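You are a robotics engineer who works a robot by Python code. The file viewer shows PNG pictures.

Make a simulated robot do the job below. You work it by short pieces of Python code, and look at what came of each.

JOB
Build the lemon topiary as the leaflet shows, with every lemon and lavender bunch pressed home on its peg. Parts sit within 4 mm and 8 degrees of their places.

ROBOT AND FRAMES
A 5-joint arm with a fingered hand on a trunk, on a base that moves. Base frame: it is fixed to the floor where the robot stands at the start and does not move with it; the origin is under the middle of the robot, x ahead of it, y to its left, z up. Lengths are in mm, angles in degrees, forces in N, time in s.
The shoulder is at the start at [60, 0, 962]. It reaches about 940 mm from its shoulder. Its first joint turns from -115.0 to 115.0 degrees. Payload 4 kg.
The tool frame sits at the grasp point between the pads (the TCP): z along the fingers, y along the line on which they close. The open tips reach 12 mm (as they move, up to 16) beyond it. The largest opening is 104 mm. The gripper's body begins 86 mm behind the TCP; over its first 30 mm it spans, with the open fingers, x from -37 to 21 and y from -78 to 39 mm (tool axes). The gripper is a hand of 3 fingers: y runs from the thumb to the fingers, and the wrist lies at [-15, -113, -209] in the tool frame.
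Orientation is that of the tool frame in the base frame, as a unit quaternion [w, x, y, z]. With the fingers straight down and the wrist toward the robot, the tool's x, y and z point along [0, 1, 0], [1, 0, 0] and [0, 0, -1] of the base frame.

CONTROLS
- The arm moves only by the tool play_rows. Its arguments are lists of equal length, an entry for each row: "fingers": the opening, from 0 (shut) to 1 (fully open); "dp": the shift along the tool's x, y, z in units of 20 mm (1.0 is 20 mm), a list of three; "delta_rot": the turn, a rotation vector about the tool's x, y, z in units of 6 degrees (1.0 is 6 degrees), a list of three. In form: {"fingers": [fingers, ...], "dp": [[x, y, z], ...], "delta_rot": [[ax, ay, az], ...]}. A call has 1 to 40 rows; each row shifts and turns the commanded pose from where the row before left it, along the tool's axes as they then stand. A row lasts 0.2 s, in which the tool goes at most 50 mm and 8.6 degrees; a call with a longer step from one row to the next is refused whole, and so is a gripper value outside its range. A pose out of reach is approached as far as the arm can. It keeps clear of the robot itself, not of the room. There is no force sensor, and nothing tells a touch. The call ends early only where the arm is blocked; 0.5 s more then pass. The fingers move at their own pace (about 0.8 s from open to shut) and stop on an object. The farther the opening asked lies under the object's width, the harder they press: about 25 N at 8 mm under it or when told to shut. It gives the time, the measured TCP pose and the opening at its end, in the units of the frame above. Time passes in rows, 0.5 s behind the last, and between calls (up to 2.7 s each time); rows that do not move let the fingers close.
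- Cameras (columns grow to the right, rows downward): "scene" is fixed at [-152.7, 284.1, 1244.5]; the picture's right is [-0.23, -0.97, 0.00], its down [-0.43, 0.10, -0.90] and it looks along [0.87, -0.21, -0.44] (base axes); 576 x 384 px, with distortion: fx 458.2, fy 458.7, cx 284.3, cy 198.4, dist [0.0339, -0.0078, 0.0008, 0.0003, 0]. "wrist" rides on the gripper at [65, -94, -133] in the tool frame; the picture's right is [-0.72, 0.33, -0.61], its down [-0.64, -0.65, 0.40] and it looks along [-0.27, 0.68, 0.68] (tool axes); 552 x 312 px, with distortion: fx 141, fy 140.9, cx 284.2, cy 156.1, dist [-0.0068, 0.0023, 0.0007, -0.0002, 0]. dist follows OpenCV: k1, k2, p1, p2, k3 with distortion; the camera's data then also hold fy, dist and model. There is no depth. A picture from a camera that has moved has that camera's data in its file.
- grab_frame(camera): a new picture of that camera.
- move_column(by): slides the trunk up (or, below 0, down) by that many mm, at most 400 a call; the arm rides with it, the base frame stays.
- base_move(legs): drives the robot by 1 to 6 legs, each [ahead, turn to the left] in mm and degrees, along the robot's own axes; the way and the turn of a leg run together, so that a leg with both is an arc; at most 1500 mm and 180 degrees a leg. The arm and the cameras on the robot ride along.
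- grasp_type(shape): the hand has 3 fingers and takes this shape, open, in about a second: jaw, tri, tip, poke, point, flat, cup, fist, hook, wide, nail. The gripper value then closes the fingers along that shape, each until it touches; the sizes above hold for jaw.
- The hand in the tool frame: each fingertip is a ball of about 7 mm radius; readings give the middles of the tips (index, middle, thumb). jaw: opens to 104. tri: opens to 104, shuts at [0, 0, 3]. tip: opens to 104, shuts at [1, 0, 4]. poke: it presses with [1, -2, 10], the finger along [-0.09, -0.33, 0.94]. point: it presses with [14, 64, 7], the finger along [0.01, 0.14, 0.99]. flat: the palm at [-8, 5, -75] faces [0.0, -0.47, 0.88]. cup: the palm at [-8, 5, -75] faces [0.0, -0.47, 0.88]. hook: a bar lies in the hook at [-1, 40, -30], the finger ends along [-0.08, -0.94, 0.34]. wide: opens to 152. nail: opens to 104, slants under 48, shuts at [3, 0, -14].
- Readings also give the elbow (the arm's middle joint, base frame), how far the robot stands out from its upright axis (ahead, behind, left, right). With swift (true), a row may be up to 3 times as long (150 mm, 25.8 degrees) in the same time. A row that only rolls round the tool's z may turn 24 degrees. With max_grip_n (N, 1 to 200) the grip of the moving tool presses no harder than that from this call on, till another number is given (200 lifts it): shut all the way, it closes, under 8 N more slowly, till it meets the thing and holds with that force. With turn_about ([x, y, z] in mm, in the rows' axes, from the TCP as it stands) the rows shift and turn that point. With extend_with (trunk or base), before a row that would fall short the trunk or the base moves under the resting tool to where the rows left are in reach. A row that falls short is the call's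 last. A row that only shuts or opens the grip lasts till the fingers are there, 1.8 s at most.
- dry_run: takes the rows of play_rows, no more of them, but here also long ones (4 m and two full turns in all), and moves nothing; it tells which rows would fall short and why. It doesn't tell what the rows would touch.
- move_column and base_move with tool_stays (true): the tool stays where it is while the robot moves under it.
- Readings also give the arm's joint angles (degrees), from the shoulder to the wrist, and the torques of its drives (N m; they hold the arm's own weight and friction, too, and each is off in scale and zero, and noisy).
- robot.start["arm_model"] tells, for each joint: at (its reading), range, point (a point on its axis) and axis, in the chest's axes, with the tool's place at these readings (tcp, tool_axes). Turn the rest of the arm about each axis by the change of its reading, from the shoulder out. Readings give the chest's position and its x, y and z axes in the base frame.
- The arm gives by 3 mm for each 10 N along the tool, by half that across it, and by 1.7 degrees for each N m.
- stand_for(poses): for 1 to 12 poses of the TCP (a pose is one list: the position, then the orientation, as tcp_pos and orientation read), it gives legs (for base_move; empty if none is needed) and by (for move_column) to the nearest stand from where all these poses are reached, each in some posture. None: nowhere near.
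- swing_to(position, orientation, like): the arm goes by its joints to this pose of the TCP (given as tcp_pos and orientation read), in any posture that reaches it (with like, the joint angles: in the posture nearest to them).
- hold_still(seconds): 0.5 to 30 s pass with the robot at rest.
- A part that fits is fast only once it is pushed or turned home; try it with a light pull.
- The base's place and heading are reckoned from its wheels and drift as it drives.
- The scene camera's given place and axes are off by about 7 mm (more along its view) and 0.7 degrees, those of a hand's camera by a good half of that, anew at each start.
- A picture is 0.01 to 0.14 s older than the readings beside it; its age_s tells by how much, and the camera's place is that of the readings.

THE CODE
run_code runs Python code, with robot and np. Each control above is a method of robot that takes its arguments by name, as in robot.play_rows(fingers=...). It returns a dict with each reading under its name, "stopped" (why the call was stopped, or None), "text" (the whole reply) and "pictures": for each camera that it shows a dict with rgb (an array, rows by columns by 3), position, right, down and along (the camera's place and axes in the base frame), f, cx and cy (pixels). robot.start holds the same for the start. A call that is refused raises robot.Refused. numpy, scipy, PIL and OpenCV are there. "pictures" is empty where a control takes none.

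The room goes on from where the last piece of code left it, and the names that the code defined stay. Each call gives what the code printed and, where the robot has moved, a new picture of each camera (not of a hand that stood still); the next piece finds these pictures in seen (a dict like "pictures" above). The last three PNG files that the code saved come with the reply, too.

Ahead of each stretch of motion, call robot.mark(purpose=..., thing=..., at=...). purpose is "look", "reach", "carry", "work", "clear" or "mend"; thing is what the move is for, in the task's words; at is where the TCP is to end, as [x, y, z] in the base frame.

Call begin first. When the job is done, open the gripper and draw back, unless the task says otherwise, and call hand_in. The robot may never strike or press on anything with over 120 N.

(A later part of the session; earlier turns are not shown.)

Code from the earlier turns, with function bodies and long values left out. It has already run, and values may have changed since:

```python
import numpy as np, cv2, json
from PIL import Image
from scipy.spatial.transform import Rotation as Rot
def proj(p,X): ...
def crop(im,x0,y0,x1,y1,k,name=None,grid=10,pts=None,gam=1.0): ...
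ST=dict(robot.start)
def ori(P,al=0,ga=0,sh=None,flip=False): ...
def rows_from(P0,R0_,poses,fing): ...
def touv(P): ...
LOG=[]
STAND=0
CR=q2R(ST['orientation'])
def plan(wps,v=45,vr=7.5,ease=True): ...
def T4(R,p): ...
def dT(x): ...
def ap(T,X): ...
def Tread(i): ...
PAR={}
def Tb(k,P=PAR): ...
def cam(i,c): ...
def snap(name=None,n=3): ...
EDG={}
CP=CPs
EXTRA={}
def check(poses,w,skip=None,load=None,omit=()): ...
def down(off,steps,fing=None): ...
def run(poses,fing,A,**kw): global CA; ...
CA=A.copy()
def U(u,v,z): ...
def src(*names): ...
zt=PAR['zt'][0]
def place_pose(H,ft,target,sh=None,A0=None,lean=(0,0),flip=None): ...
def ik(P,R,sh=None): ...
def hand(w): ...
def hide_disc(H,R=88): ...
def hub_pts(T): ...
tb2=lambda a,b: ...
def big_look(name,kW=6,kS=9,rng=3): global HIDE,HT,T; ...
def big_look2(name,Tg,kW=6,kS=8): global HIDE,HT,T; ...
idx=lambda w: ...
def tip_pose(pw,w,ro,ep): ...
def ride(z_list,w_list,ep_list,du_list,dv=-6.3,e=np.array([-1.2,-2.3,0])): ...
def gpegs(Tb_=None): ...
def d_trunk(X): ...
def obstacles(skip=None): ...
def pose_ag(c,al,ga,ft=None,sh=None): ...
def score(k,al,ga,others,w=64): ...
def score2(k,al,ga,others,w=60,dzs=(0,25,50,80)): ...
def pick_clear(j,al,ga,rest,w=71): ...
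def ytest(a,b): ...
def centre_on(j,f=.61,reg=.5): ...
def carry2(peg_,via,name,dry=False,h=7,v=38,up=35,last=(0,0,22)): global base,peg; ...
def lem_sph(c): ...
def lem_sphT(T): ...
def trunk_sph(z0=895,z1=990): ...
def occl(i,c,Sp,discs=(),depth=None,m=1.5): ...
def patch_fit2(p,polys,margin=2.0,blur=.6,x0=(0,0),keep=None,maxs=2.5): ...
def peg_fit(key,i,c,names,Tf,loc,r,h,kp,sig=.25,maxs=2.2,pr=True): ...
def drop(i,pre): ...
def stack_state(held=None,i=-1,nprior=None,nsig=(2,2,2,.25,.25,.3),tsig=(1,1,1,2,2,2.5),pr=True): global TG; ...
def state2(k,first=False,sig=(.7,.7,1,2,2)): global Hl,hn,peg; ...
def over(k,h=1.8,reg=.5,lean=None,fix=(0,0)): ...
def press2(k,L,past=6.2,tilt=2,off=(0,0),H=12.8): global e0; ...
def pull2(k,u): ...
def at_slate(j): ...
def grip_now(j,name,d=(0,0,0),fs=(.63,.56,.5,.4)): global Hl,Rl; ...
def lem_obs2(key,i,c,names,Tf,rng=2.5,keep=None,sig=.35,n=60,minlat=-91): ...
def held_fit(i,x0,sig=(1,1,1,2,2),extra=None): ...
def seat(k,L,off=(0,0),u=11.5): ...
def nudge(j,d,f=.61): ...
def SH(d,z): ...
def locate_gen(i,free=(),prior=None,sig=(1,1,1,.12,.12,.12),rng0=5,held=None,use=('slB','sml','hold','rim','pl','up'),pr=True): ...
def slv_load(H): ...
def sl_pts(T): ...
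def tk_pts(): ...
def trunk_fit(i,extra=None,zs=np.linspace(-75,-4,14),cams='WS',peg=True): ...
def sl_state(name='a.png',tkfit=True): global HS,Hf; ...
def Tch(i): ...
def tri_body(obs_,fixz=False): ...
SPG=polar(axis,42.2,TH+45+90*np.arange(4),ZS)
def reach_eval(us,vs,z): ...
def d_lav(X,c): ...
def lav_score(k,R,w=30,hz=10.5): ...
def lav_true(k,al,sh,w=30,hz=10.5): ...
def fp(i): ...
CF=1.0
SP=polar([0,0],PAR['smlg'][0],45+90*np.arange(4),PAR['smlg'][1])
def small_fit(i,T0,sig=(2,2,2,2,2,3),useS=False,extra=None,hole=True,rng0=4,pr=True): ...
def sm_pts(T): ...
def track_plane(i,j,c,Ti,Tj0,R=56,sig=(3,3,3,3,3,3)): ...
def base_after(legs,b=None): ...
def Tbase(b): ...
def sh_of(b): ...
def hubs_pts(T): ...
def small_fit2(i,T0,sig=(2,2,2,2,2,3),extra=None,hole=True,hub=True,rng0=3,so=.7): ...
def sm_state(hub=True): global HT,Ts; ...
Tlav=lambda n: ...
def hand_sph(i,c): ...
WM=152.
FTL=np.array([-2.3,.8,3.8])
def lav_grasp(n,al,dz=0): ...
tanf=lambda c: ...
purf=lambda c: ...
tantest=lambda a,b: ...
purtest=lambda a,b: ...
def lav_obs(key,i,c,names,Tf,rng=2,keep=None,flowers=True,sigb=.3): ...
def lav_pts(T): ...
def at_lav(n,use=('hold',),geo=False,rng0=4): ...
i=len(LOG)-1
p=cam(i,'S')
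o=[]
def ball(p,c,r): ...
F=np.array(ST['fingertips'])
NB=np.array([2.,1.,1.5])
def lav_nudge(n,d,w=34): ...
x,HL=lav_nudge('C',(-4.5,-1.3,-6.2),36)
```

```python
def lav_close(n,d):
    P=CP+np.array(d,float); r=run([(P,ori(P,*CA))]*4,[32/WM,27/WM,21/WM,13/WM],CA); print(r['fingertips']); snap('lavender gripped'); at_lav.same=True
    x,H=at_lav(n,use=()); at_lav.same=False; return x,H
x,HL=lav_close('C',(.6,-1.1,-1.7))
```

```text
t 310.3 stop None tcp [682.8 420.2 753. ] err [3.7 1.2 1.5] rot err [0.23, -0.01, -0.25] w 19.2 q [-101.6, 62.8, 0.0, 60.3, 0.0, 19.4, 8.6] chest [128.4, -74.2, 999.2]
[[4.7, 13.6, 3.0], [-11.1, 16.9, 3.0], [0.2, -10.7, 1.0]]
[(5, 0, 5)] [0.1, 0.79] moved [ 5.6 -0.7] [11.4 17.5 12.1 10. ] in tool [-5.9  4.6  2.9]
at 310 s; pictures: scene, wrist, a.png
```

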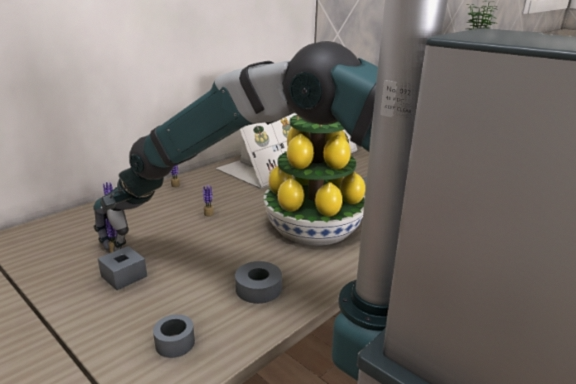

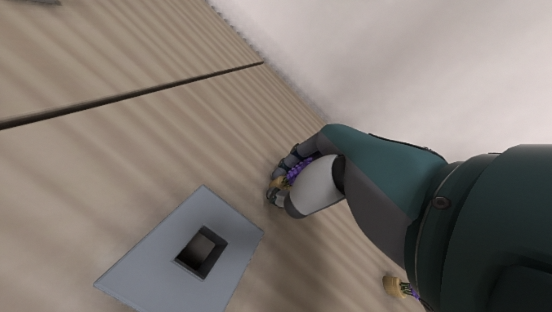

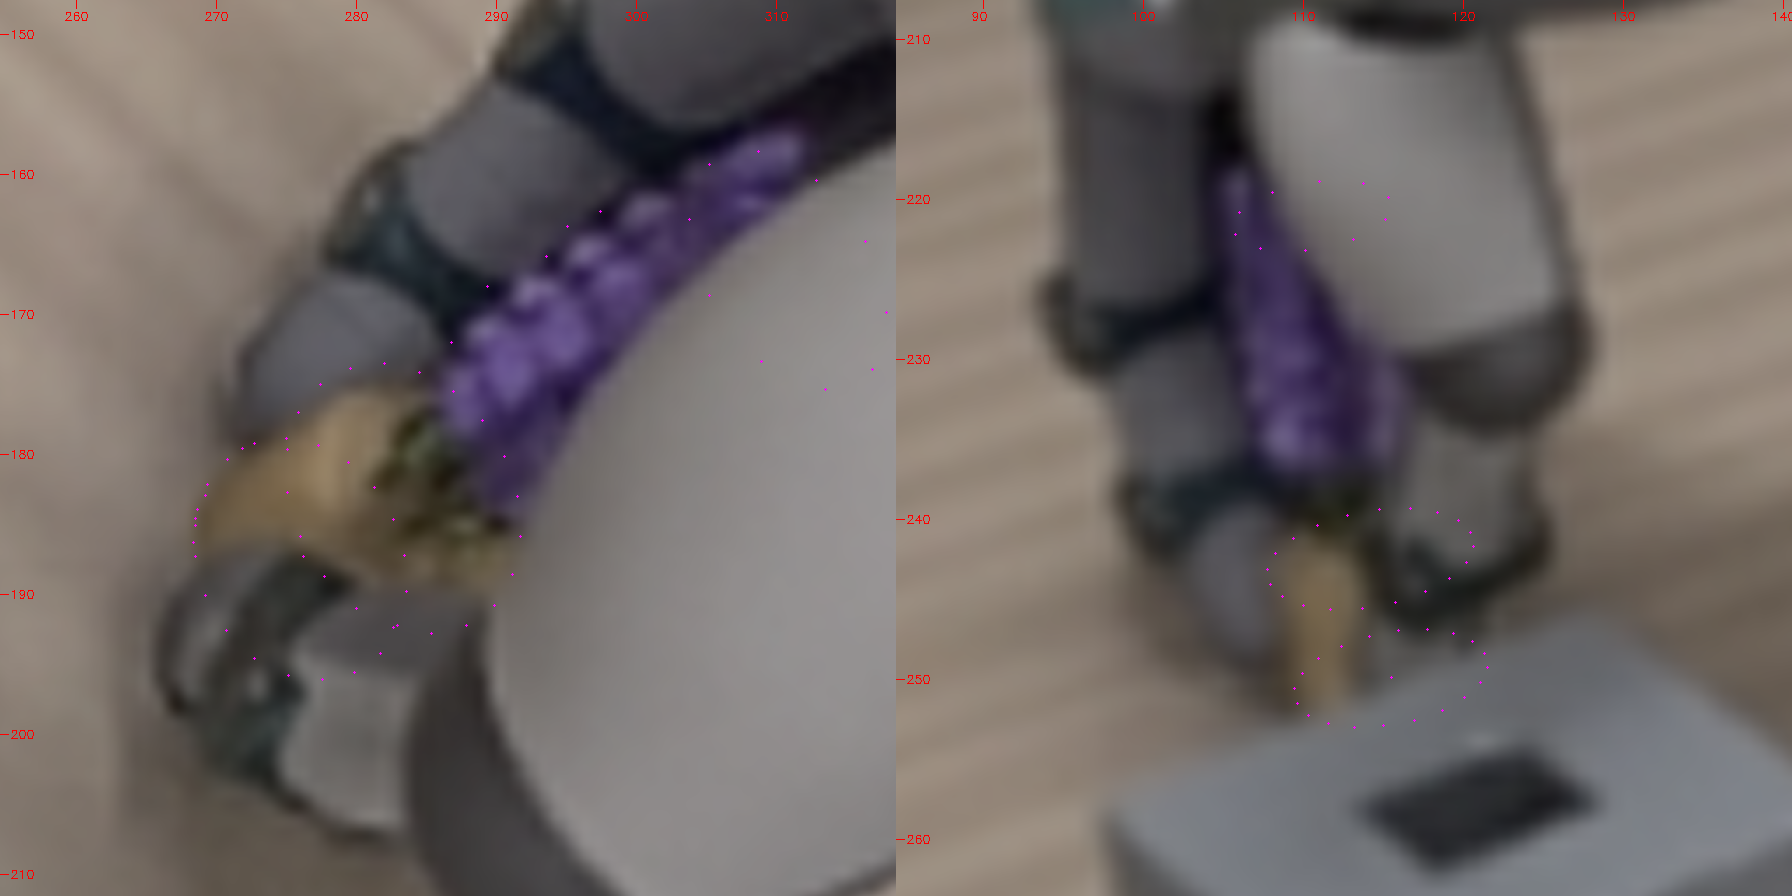

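```python
robot.mark(purpose='mend',thing='lavender bunch',at=(CP+CR@np.array([-4.3,2,0])).tolist())
P=CP+CR@np.array([-4.2,2.2,0]); Pm=CP+.3*(P-CP)
r=run([(CP.copy(),CR.copy()),(CP.copy(),CR.copy()),(Pm,ori(Pm,*CA)),(P,ori(P,*CA))],[22/WM,29/WM,34/WM,34/WM],CA); print(r['fingertips']); snap('lavender loosened')
PAR['lavC'][:2]=PAR['lv']; at_lav.same=True; x,HL=at_lav('C',use=()); at_lav.same=False
FTL=np.array([-1.2,.8,3.8]); print('shift in tool',x-FTL,'in base',CR@(x-FTL))
```

```text
t 312.0 stop None tcp [686.  418.3 751.8] err [2.6 1.3 0.7] rot err [0.23, -0.01, -0.08] w 33.8 q [-101.3, 63.1, 0.0, 59.9, 0.0, 19.5, 8.3] chest [128.2, -74.3, 999.2]
[[5.9, 22.6, 3.6], [-10.5, 22.9, 2.6], [0.9, -25.6, 2.8]]
[(19, 4, 5)] [0.39, 0.52, 1.27] moved [-0.3 -2.1] [11.4 17.5 12.1 10. ] in tool [-3.5  1.1  3.4]
shift in tool [-2.3  0.3 -0.4] in base [ 1.7 -1.7  0.2]
at 312 s; pictures: scene, wrist, a.png
```

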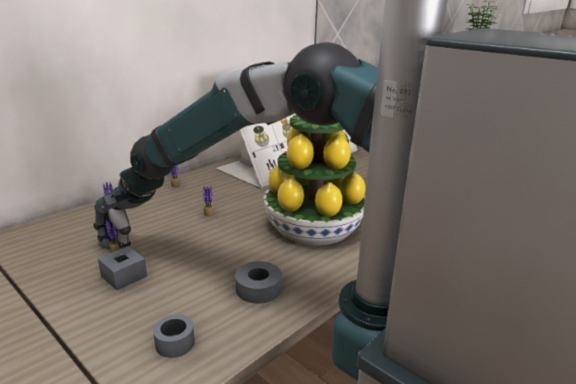

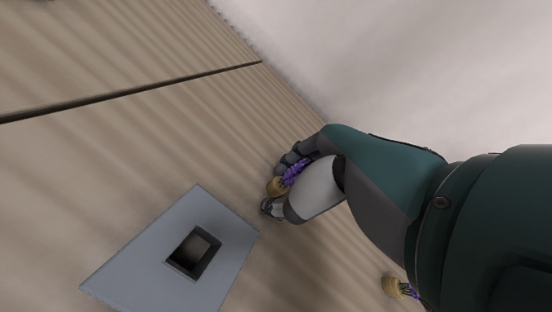

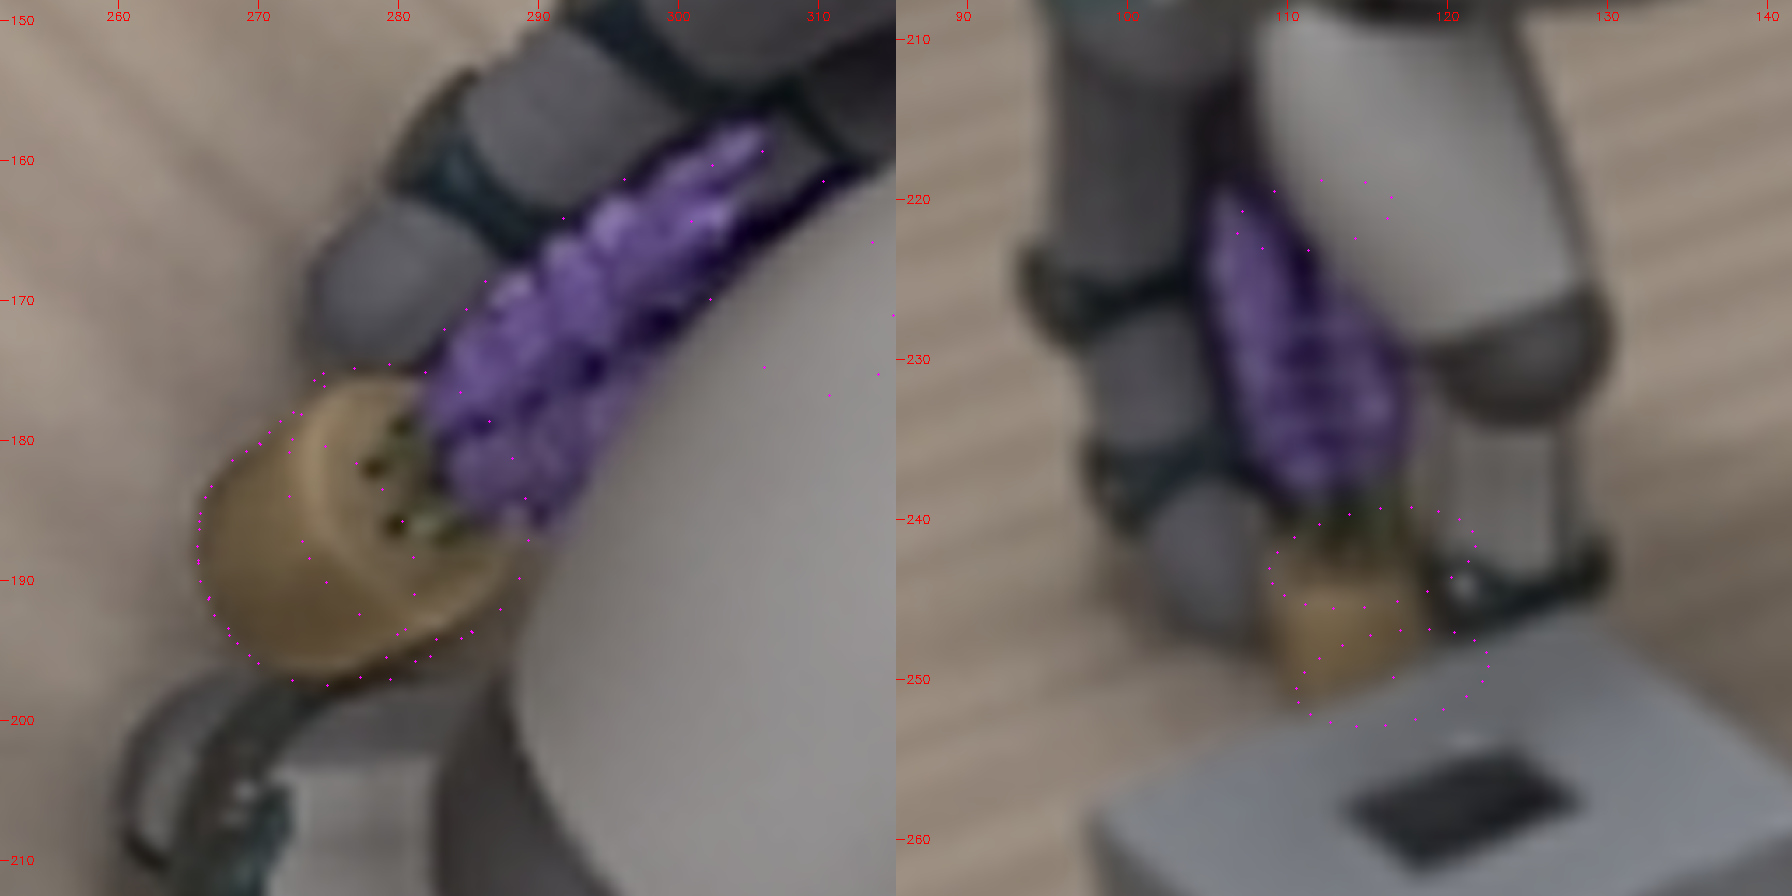

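```python
FTL=np.array([-1.,.8,3.8]); PAR['lavC'][:2]=PAR['lv']
robot.mark(purpose='reach',thing='lavender bunch',at=(CP+[2.2,-1.6,.2]).tolist())
x,HL=lav_nudge('C',(2.2,-1.7,.2),28); print(ST['fingertips'])
```

```text
t 313.3 stop None tcp [687.8 416.2 753. ] err [2.2 0.9 1.7] rot err [0.27, -0.15, -0.33] w 25.9 q [-101.1, 63.1, 0.0, 59.7, 0.0, 19.6, 8.6] chest [128.4, -74.2, 999.1]
[(12, 3, 7)] [0.26, 0.75, 1.39] moved [ 2.2 -1.9] [11.4 17.5 12.1 10. ] in tool [-3.2  1.4  4.2]
shift in tool [-2.2  0.6  0.4] in base [ 1.8 -1.3 -0.5]
[[6.5, 16.6, 3.0], [-10.8, 19.9, 3.5], [0.5, -17.9, 1.9]]
at 313 s; pictures: scene, wrist, a.png
```

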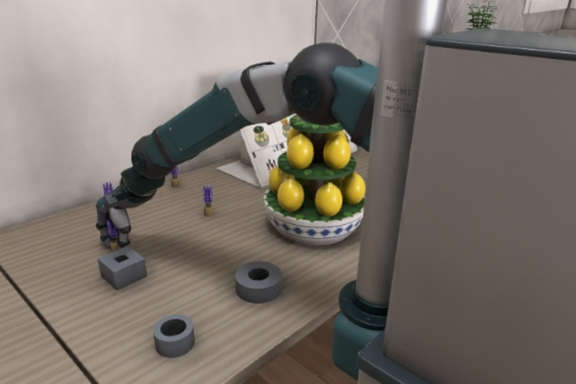

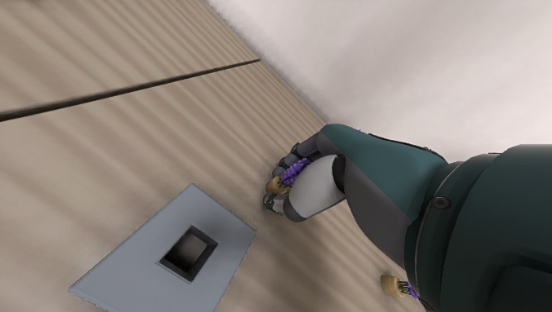

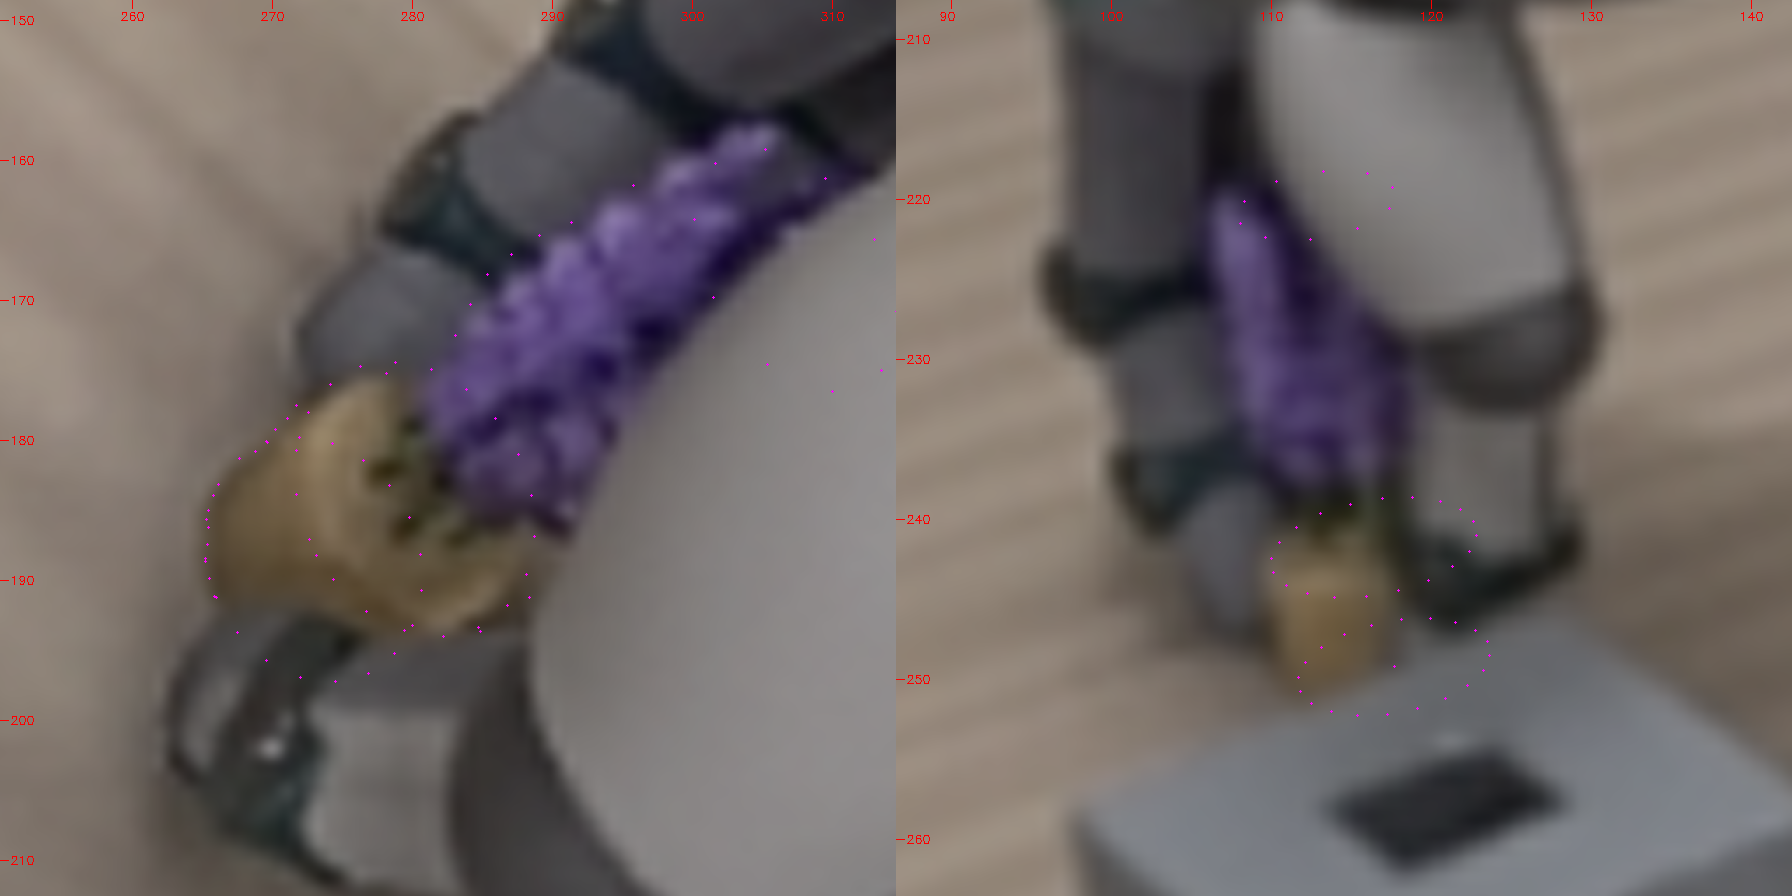

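```python
PAR['lavC'][:2]=PAR['lv']
r=run([(CP.copy(),CR.copy())]*3,[23/WM,19/WM,15.5/WM],CA); print(r['fingertips']); snap('lavender gripped 2'); at_lav.same=True; x,HL=at_lav('C',use=()); at_lav.same=False
def circum(F):
    A=2*(F[1:,:2]-F[0,:2]); b=(F[1:,:2]**2).sum(1)-(F[0,:2]**2).sum(); c=np.linalg.solve(A,b); return c.round(1),np.linalg.norm(F[0,:2]-c).round(1)
print(circum(np.array(r['fingertips'])))
Image.fromarray(np.hstack([crop(LOG[k]['W'],255,150,315,210,10,gam=.7) for k in (-4,-2,-1)])).save('b.png')
```

```text
t 314.9 stop None tcp [687.8 416.3 753.4] err [2.2 1.  2.1] rot err [0.27, -0.15, -0.33] w 16.6 q [-101.1, 63.1, 0.0, 59.7, 0.0, 19.6, 8.6] chest [128.3, -74.2, 999.2]
[[5.6, 14.3, 3.5], [-10.8, 15.9, 3.8], [-0.3, -12.4, 2.5]]
[(8, 0, 8)] [0.31, 1.39] moved [ 2.6 -0.4] [11.4 17.5 12.1 10. ] in tool [-5.1  3.2  4.2]
(array([-3.8,  2.4]), np.float64(15.2))
at 315 s; pictures: scene, wrist, a.png, b.png
```

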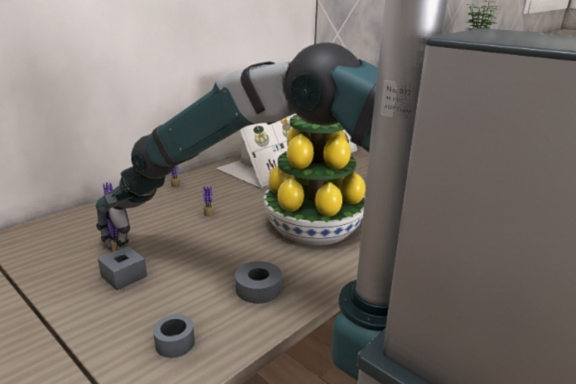

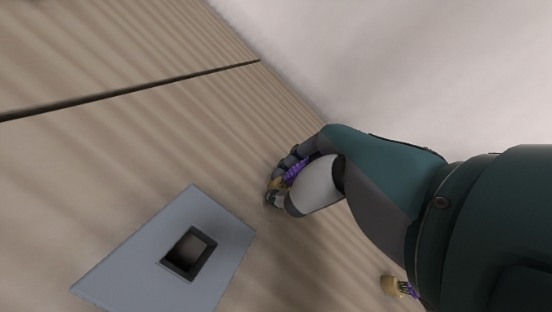

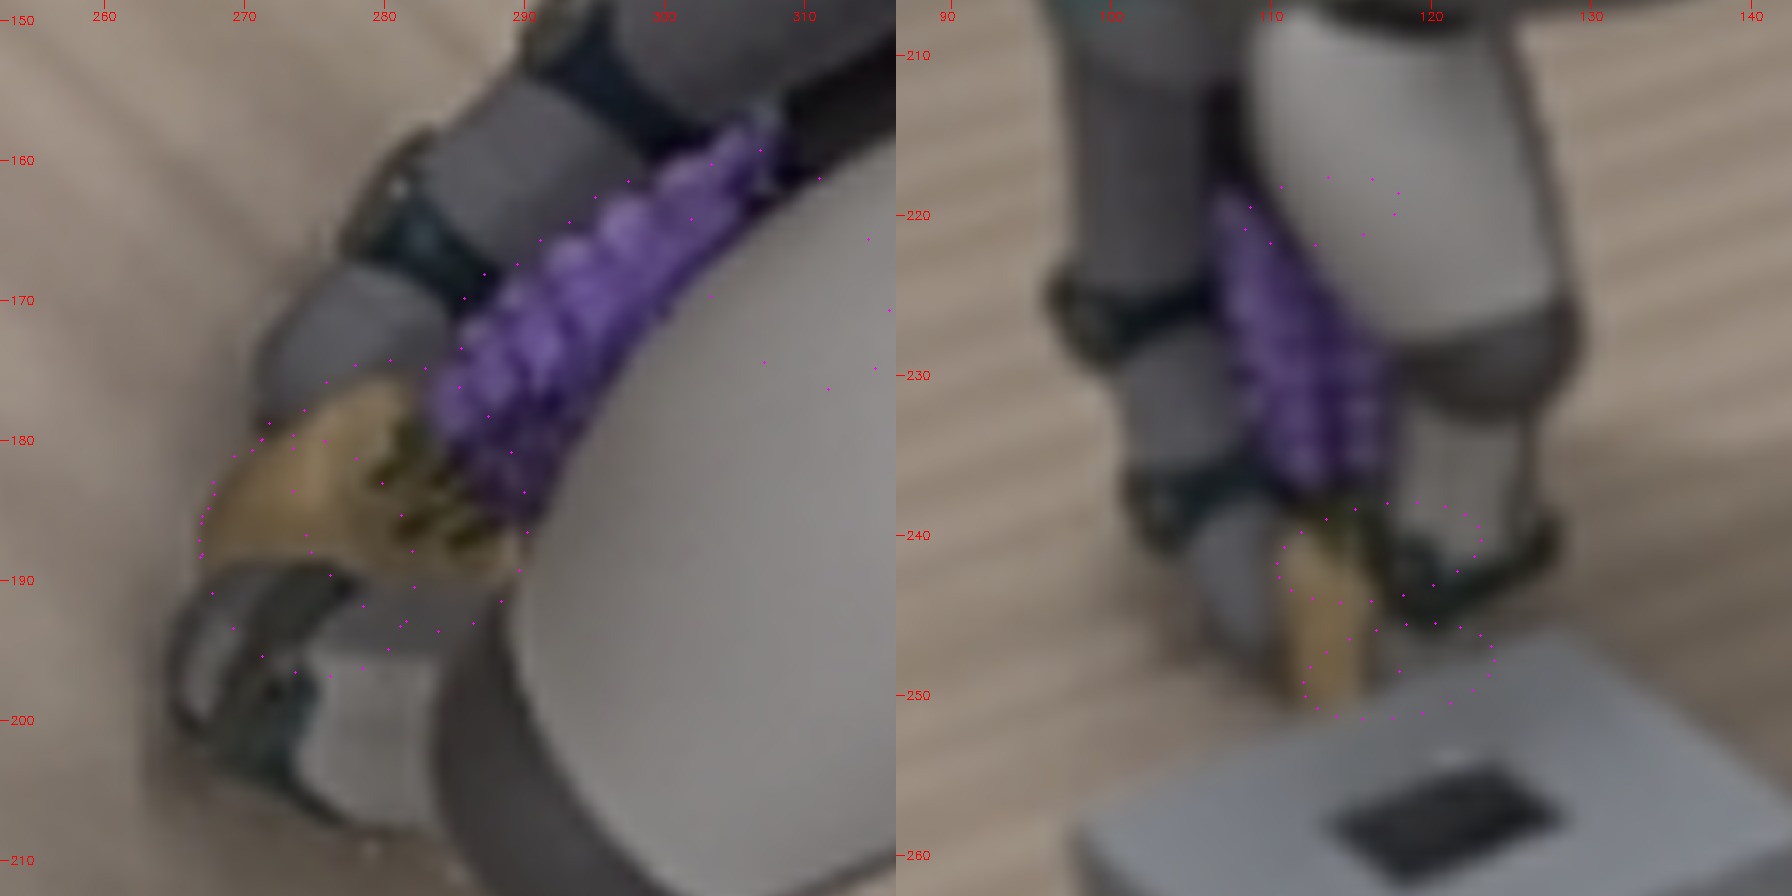

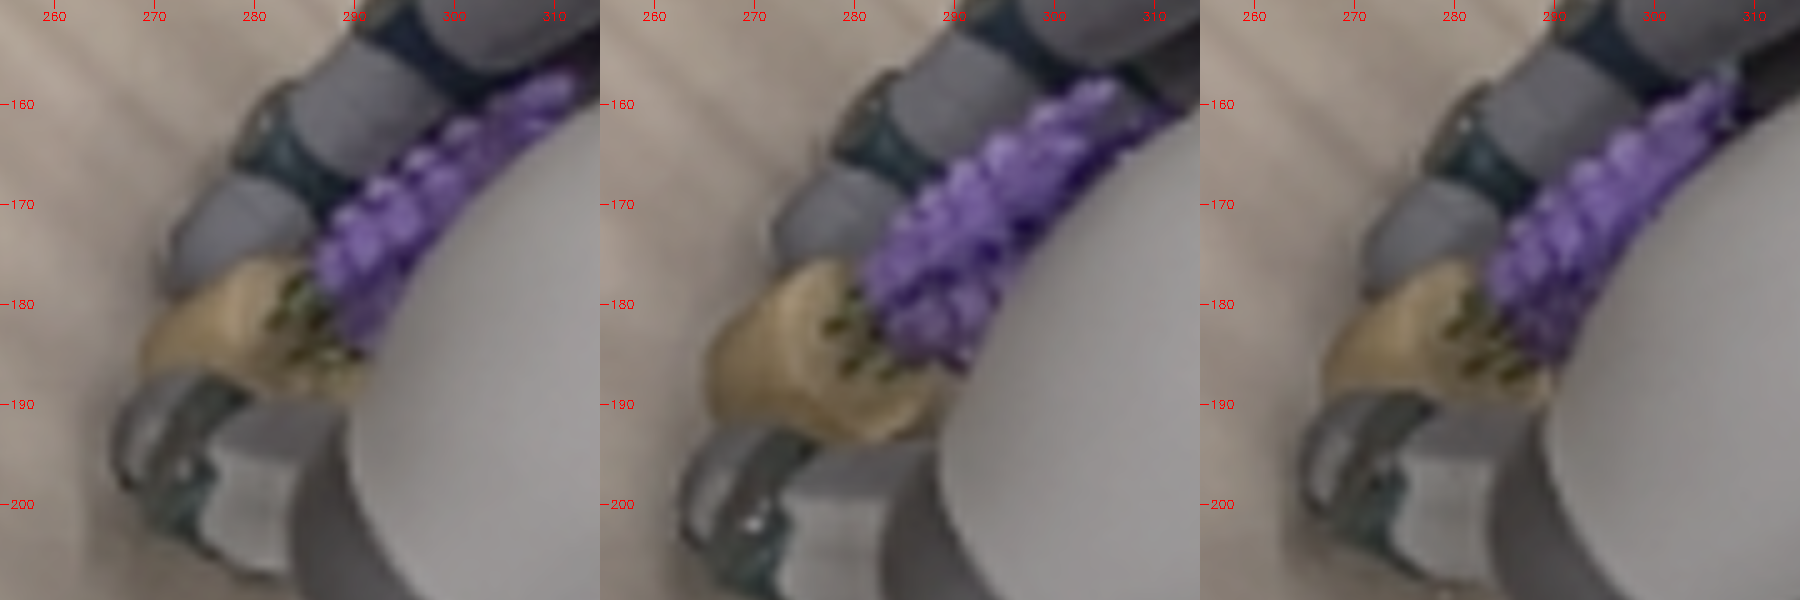

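```python
print(LOG[-1]['W'].keys(), LOG[-1]['W']['rgb'].shape, LOG[-1]['W']['rgb'].dtype)
def big(i,c,s=3,name='a.png',gam=.8):
    a=LOG[i][c]['rgb'].astype(float); a=(255*(a/255)**gam).astype(np.uint8); Image.fromarray(a).resize((a.shape[1]*s,a.shape[0]*s),Image.BICUBIC).save(name)
big(-1,'W',3,'a.png'); big(-1,'S',3,'b.png')
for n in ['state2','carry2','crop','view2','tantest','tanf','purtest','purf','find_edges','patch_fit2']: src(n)
```

```text
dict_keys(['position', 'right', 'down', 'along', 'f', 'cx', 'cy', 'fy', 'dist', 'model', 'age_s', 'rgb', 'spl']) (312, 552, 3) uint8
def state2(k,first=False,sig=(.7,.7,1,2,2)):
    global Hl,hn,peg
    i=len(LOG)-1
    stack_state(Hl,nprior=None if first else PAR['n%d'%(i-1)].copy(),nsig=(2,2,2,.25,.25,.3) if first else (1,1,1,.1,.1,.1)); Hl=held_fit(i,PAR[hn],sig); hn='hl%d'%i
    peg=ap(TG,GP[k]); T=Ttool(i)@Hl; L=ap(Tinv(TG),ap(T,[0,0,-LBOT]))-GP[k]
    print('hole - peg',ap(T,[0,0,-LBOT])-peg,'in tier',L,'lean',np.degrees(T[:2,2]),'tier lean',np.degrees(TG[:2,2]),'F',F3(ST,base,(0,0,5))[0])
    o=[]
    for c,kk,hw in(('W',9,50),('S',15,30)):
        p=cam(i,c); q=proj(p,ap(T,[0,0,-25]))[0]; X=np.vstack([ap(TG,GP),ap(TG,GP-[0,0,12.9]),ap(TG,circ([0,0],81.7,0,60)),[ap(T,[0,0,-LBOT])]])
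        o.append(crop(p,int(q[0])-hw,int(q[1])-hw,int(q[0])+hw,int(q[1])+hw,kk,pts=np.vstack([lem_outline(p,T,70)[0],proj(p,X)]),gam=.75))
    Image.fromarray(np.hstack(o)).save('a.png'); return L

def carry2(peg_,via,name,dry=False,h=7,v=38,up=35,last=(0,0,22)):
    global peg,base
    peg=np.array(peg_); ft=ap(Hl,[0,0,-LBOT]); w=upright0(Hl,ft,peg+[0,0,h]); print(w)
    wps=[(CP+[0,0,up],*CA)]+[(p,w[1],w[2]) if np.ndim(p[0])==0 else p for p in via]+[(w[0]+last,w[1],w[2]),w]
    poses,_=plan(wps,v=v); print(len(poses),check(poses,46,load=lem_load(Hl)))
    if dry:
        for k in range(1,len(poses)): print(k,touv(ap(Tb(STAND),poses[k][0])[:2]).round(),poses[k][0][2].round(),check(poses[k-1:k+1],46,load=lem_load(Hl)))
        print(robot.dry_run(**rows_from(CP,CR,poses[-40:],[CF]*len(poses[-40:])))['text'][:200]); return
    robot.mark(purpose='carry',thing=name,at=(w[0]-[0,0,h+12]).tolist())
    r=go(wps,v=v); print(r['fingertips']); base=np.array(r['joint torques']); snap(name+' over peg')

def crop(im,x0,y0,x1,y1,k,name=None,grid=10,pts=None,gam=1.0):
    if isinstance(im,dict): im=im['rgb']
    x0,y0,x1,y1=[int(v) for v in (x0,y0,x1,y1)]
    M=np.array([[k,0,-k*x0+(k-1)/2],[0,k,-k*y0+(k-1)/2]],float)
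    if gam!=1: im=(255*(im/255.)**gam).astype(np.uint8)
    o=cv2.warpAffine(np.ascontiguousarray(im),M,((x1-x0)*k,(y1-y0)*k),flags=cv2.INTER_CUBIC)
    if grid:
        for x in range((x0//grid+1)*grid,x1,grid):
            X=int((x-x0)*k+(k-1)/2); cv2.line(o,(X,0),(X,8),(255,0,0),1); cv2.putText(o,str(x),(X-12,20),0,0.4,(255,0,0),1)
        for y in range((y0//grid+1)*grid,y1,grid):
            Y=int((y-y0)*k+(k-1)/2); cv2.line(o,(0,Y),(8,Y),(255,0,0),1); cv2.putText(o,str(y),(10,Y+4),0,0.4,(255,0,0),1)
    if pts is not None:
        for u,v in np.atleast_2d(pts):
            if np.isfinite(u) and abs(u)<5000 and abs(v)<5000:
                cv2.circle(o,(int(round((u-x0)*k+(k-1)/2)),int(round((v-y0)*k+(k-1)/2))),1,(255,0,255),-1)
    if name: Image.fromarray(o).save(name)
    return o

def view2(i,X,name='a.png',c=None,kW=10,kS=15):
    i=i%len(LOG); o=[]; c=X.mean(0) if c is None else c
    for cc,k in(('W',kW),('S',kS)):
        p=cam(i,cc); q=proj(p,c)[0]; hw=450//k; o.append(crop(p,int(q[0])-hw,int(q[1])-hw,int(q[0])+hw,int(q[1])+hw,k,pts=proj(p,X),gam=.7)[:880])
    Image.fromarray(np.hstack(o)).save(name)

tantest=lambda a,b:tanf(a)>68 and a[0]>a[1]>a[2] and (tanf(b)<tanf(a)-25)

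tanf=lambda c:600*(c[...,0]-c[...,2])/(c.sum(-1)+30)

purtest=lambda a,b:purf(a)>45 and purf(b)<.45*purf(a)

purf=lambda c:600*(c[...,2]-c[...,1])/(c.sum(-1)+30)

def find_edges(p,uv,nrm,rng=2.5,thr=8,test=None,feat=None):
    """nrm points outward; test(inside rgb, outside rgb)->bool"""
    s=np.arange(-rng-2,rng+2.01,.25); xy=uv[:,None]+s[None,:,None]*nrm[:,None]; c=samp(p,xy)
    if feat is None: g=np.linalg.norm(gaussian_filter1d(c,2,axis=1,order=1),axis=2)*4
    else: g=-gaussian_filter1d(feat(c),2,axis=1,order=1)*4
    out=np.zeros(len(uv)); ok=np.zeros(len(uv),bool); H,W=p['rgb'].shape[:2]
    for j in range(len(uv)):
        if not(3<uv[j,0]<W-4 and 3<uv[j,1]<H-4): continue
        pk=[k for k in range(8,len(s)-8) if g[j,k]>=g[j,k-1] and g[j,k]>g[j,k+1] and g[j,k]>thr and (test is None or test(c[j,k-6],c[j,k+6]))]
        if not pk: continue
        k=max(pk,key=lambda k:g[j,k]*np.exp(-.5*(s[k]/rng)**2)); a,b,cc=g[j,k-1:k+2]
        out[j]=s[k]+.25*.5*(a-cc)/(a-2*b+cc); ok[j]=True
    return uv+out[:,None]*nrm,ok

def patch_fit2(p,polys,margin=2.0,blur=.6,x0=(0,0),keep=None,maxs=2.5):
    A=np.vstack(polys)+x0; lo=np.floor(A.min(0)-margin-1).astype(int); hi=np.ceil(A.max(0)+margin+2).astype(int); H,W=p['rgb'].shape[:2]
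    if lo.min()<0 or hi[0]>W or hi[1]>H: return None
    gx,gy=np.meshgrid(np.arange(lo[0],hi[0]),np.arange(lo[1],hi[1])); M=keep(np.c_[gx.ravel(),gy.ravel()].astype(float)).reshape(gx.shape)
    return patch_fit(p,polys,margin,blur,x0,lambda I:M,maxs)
at 315 s; pictures: a.png, b.png
```

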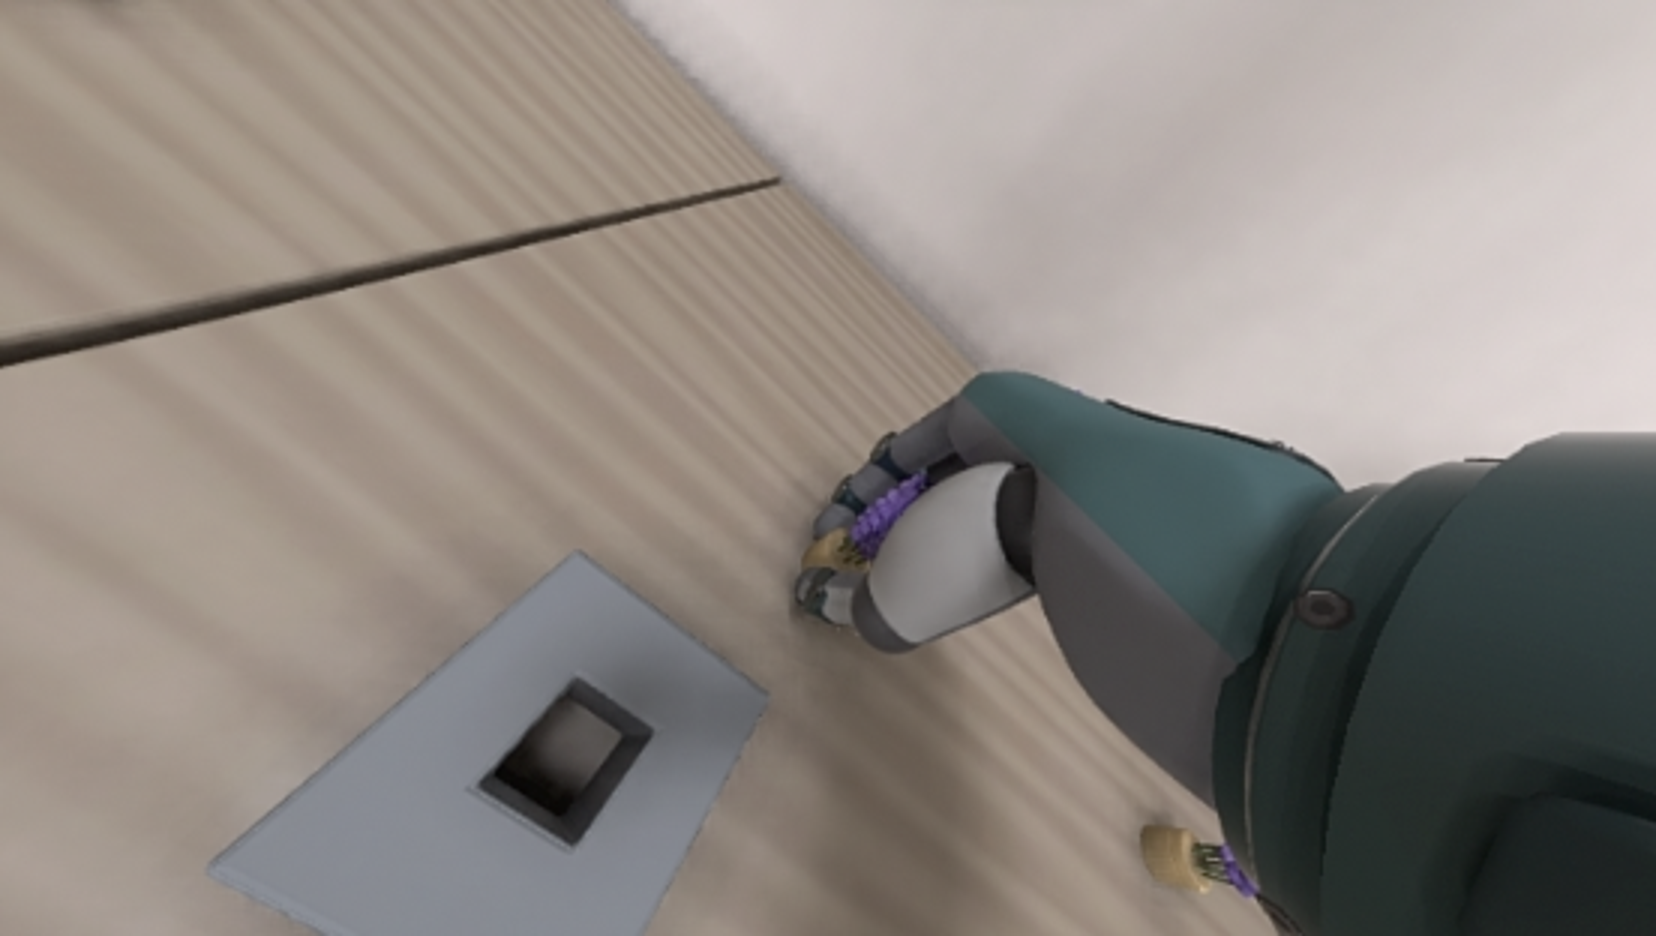

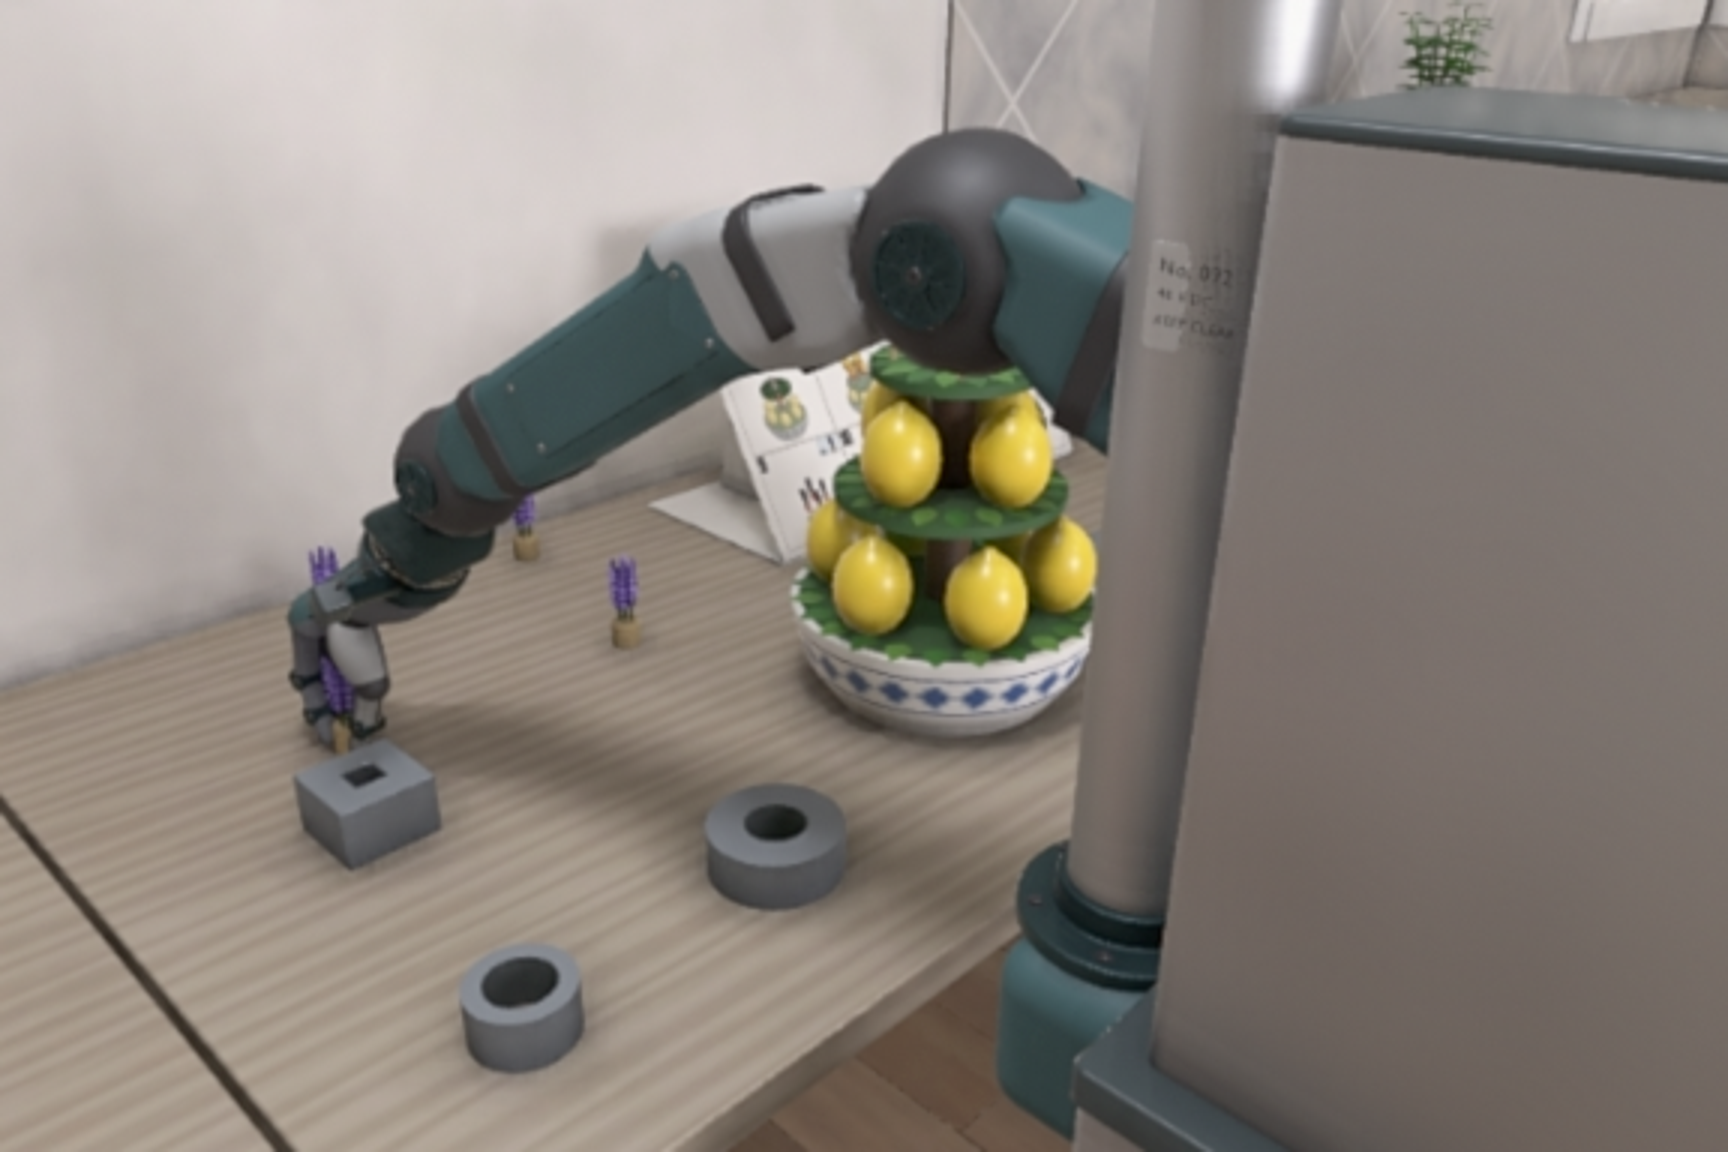

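```python
def lav_load(H): return np.array([np.r_[ap(H,[0,0,z]),r] for z,r in((9,12),(4,11),(30,9),(45,11),(60,11))])
EXTRA_C=EXTRA.pop('lavC')
k=2
w,yaw=place_pose(HL,np.zeros(3),SPG[k]+[0,0,10.7+8]); print(w,yaw)
Rw=Tb(STAND)[:3,:3]@ori(*w); print(lav_score(k,Rw), ik(w[0],ori(*w),None) if True else None)
print(touv(ap(Tb(STAND),CP)[:2]),touv(SPG[k][:2]))
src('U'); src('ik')
```

```text
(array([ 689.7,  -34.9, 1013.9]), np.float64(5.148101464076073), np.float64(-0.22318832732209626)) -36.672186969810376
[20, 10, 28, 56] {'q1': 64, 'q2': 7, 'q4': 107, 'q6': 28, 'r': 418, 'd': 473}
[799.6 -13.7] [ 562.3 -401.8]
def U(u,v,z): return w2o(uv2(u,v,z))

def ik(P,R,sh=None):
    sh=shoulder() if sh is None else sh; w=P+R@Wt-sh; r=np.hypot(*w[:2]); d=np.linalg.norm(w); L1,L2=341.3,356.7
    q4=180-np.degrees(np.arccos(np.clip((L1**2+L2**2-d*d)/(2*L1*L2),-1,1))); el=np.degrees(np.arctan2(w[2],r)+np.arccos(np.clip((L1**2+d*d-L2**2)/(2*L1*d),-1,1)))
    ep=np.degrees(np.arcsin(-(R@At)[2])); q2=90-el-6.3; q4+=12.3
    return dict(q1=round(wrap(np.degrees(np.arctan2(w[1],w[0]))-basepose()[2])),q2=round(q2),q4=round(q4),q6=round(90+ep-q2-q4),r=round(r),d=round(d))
at 315 s; pictures: none, as the robot has not moved
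```

```python
Tsm0=T4(Rot.from_euler('z',31.2,degrees=True).as_matrix(),[699.55,-2.9,980.])
print(ap(Tsm0,SP*[1,1,0]))
wps=[(CP+[0,0,18],*CA),(CP+[0,0,70],*CA),(U(720,-110,930),5,0),(U(590,-290,1040),5,0),(w[0]+[0,0,26],w[1],w[2]),w]
poses,_=plan(wps[1:],v=36); print(len(poses),check(poses,17,load=lav_load(HL)))
for j in range(1,len(poses)): print(j,touv(ap(Tb(STAND),poses[j][0])[:2]).round(),poses[j][0][2].round(),check(poses[j-1:j+1],17,load=lav_load(HL)),ik(*poses[j]))
print(robot.dry_run(**rows_from(CP,CR,poses[-40:],[CF]*len(poses[-40:])))['text'][:300])
```

```text
[[709.6  38.1 980. ]
 [658.6   7.2 980. ]
 [689.5 -43.9 980. ]
 [740.5 -13.  980. ]]
19 {'trunk': 17, '*trunk': 16, 'table': 19, '*table': 9, 'hold': 25, '*hold': 47, 'upper': 42, '*upper': 41, '*sl2': 53, 'top': 21, '*top': 12}
1 [800. -14.] 804.0 {'table': 19, '*table': 9, 'hold': 25, '*hold': 47} {'q1': 101, 'q2': 58, 'q4': 61, 'q6': 24, 'r': 636, 'd': 636}
2 [797. -17.] 839.0 {'table': 54, '*table': 44, 'hold': 38, '*hold': 50} {'q1': 101, 'q2': 54, 'q4': 62, 'q6': 27, 'r': 632, 'd': 634}
3 [783. -34.] 866.0 {} {'q1': 100, 'q2': 49, 'q4': 67, 'q6': 27, 'r': 615, 'd': 619}
4 [764. -55.] 887.0 {} {'q1': 98, 'q2': 43, 'q4': 74, 'q6': 26, 'r': 593, 'd': 600}
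5 [745. -79.] 906.0 {} {'q1': 97, 'q2': 38, 'q4': 80, 'q6': 25, 'r': 570, 'd': 581}
6 [ 726. -102.] 924.0 {} {'q1': 95, 'q2': 33, 'q4': 85, 'q6': 25, 'r': 547, 'd': 563}
7 [ 708. -126.] 943.0 {} {'q1': 93, 'q2': 28, 'q4': 89, 'q6': 25, 'r': 527, 'd': 548}
8 [ 690. -149.] 963.0 {} {'q1': 91, 'q2': 24, 'q4': 92, 'q6': 27, 'r': 507, 'd': 535}
9 [ 673. -172.] 983.0 {} {'q1': 89, 'q2': 20, 'q4': 95, 'q6': 28, 'r': 489, 'd': 525}
10 [ 655. -196.] 1002.0 {} {'q1': 87, 'q2': 16, 'q4': 97, 'q6': 29, 'r': 470, 'd': 515}
11 [ 636. -221.] 1018.0 {} {'q1': 84, 'q2': 12, 'q4': 99, 'q6': 31, 'r': 453, 'd': 506}
12 [ 618. -248.] 1032.0 {} {'q1': 81, 'q2': 9, 'q4': 101, 'q6': 32, 'r': 436, 'd': 498}
13 [ 598. -277.] 1039.0 {'top': 52, '*top': 47} {'q1': 78, 'q2': 6, 'q4': 104, 'q6': 33, 'r': 421, 'd': 488}
14 [ 582. -308.] 1040.0 {'trunk': 43, '*trunk': 48, '*upper': 56, 'top': 47, '*top': 38} {'q1': 74, 'q2': 5, 'q4': 106, 'q6': 33, 'r': 411, 'd': 480}
15 [ 572. -342.] 1040.0 {'trunk': 20, '*trunk': 22, '*upper': 56, 'top': 48, '*top': 38} {'q1': 70, 'q2': 4, 'q4': 106, 'q6': 32, 'r': 410, 'd': 479}
16 [ 565. -376.] 1040.0 {'trunk': 19, '*trunk': 16, '*upper': 59, 'top': 47, '*top': 38} {'q1': 66, 'q2': 5, 'q4': 105, 'q6': 32, 'r': 414, 'd': 482}
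17 [ 562. -396.] 1024.0 {'trunk': 17, '*trunk': 20, 'upper': 52, '*upper': 50, 'top': 32, '*top': 22} {'q1': 64, 'q2': 7, 'q4': 106, 'q6': 30, 'r': 418, 'd': 478}
18 [ 562. -396.] 1014.0 {'trunk': 17, '*trunk': 21, 'upper': 42, '*upper': 41, '*sl2': 53, 'top': 21, '*top': 12} {'q1': 64, 'q2': 7, 'q4': 107, 'q6': 28, 'r': 418, 'd': 473}
every row is in reach
fingertips at the last pose, as now bent (base frame): [[703.0, -28.0, 1011.0], [705.0, -45.0, 1009.0], [676.0, -34.0, 1012.0]]
at 315 s; pictures: scene, wrist
```

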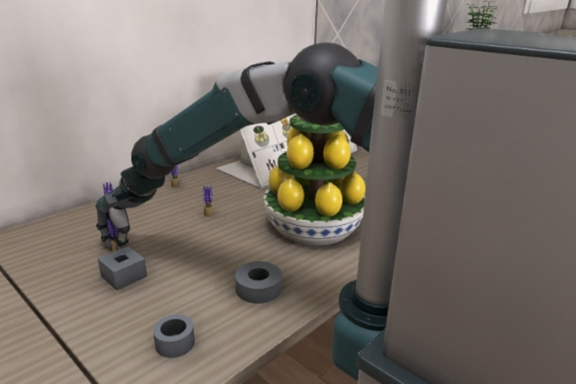

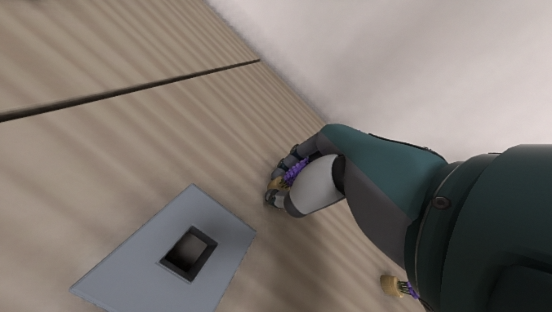

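```python
THING='lavender bunch'
robot.mark(purpose='carry',thing=THING,at=(w[0]-[0,0,18.7]).round(1).tolist())
r=down([0,0],[-3,-8,-14]); print(r['fingertips'],r['grip_width']); snap('lavender lifted')
def pair(i,j,c='W',box=(250,150,320,220),k=12,name='a.png'):
    Image.fromarray(np.hstack([crop(LOG[m][c],*box,k,gam=.8) for m in (i,j)])).save(name)
pair(-2,-1); pair(-2,-1,'S',(85,200,145,260),14,'b.png')
```

```text
t 316.0 stop None tcp [689.4 417.6 767. ] err [3.8 2.3 1.7] rot err [0.27, -0.15, -0.33] w 17.0 q [-101.1, 61.8, 0.0, 59.7, 0.0, 21.0, 8.6] chest [128.4, -74.2, 999.2]
[[6.0, 14.6, 4.1], [-10.8, 15.9, 3.8], [0.2, -14.9, 2.3]] 17.0
at 316 s; pictures: scene, wrist, a.png, b.png
```

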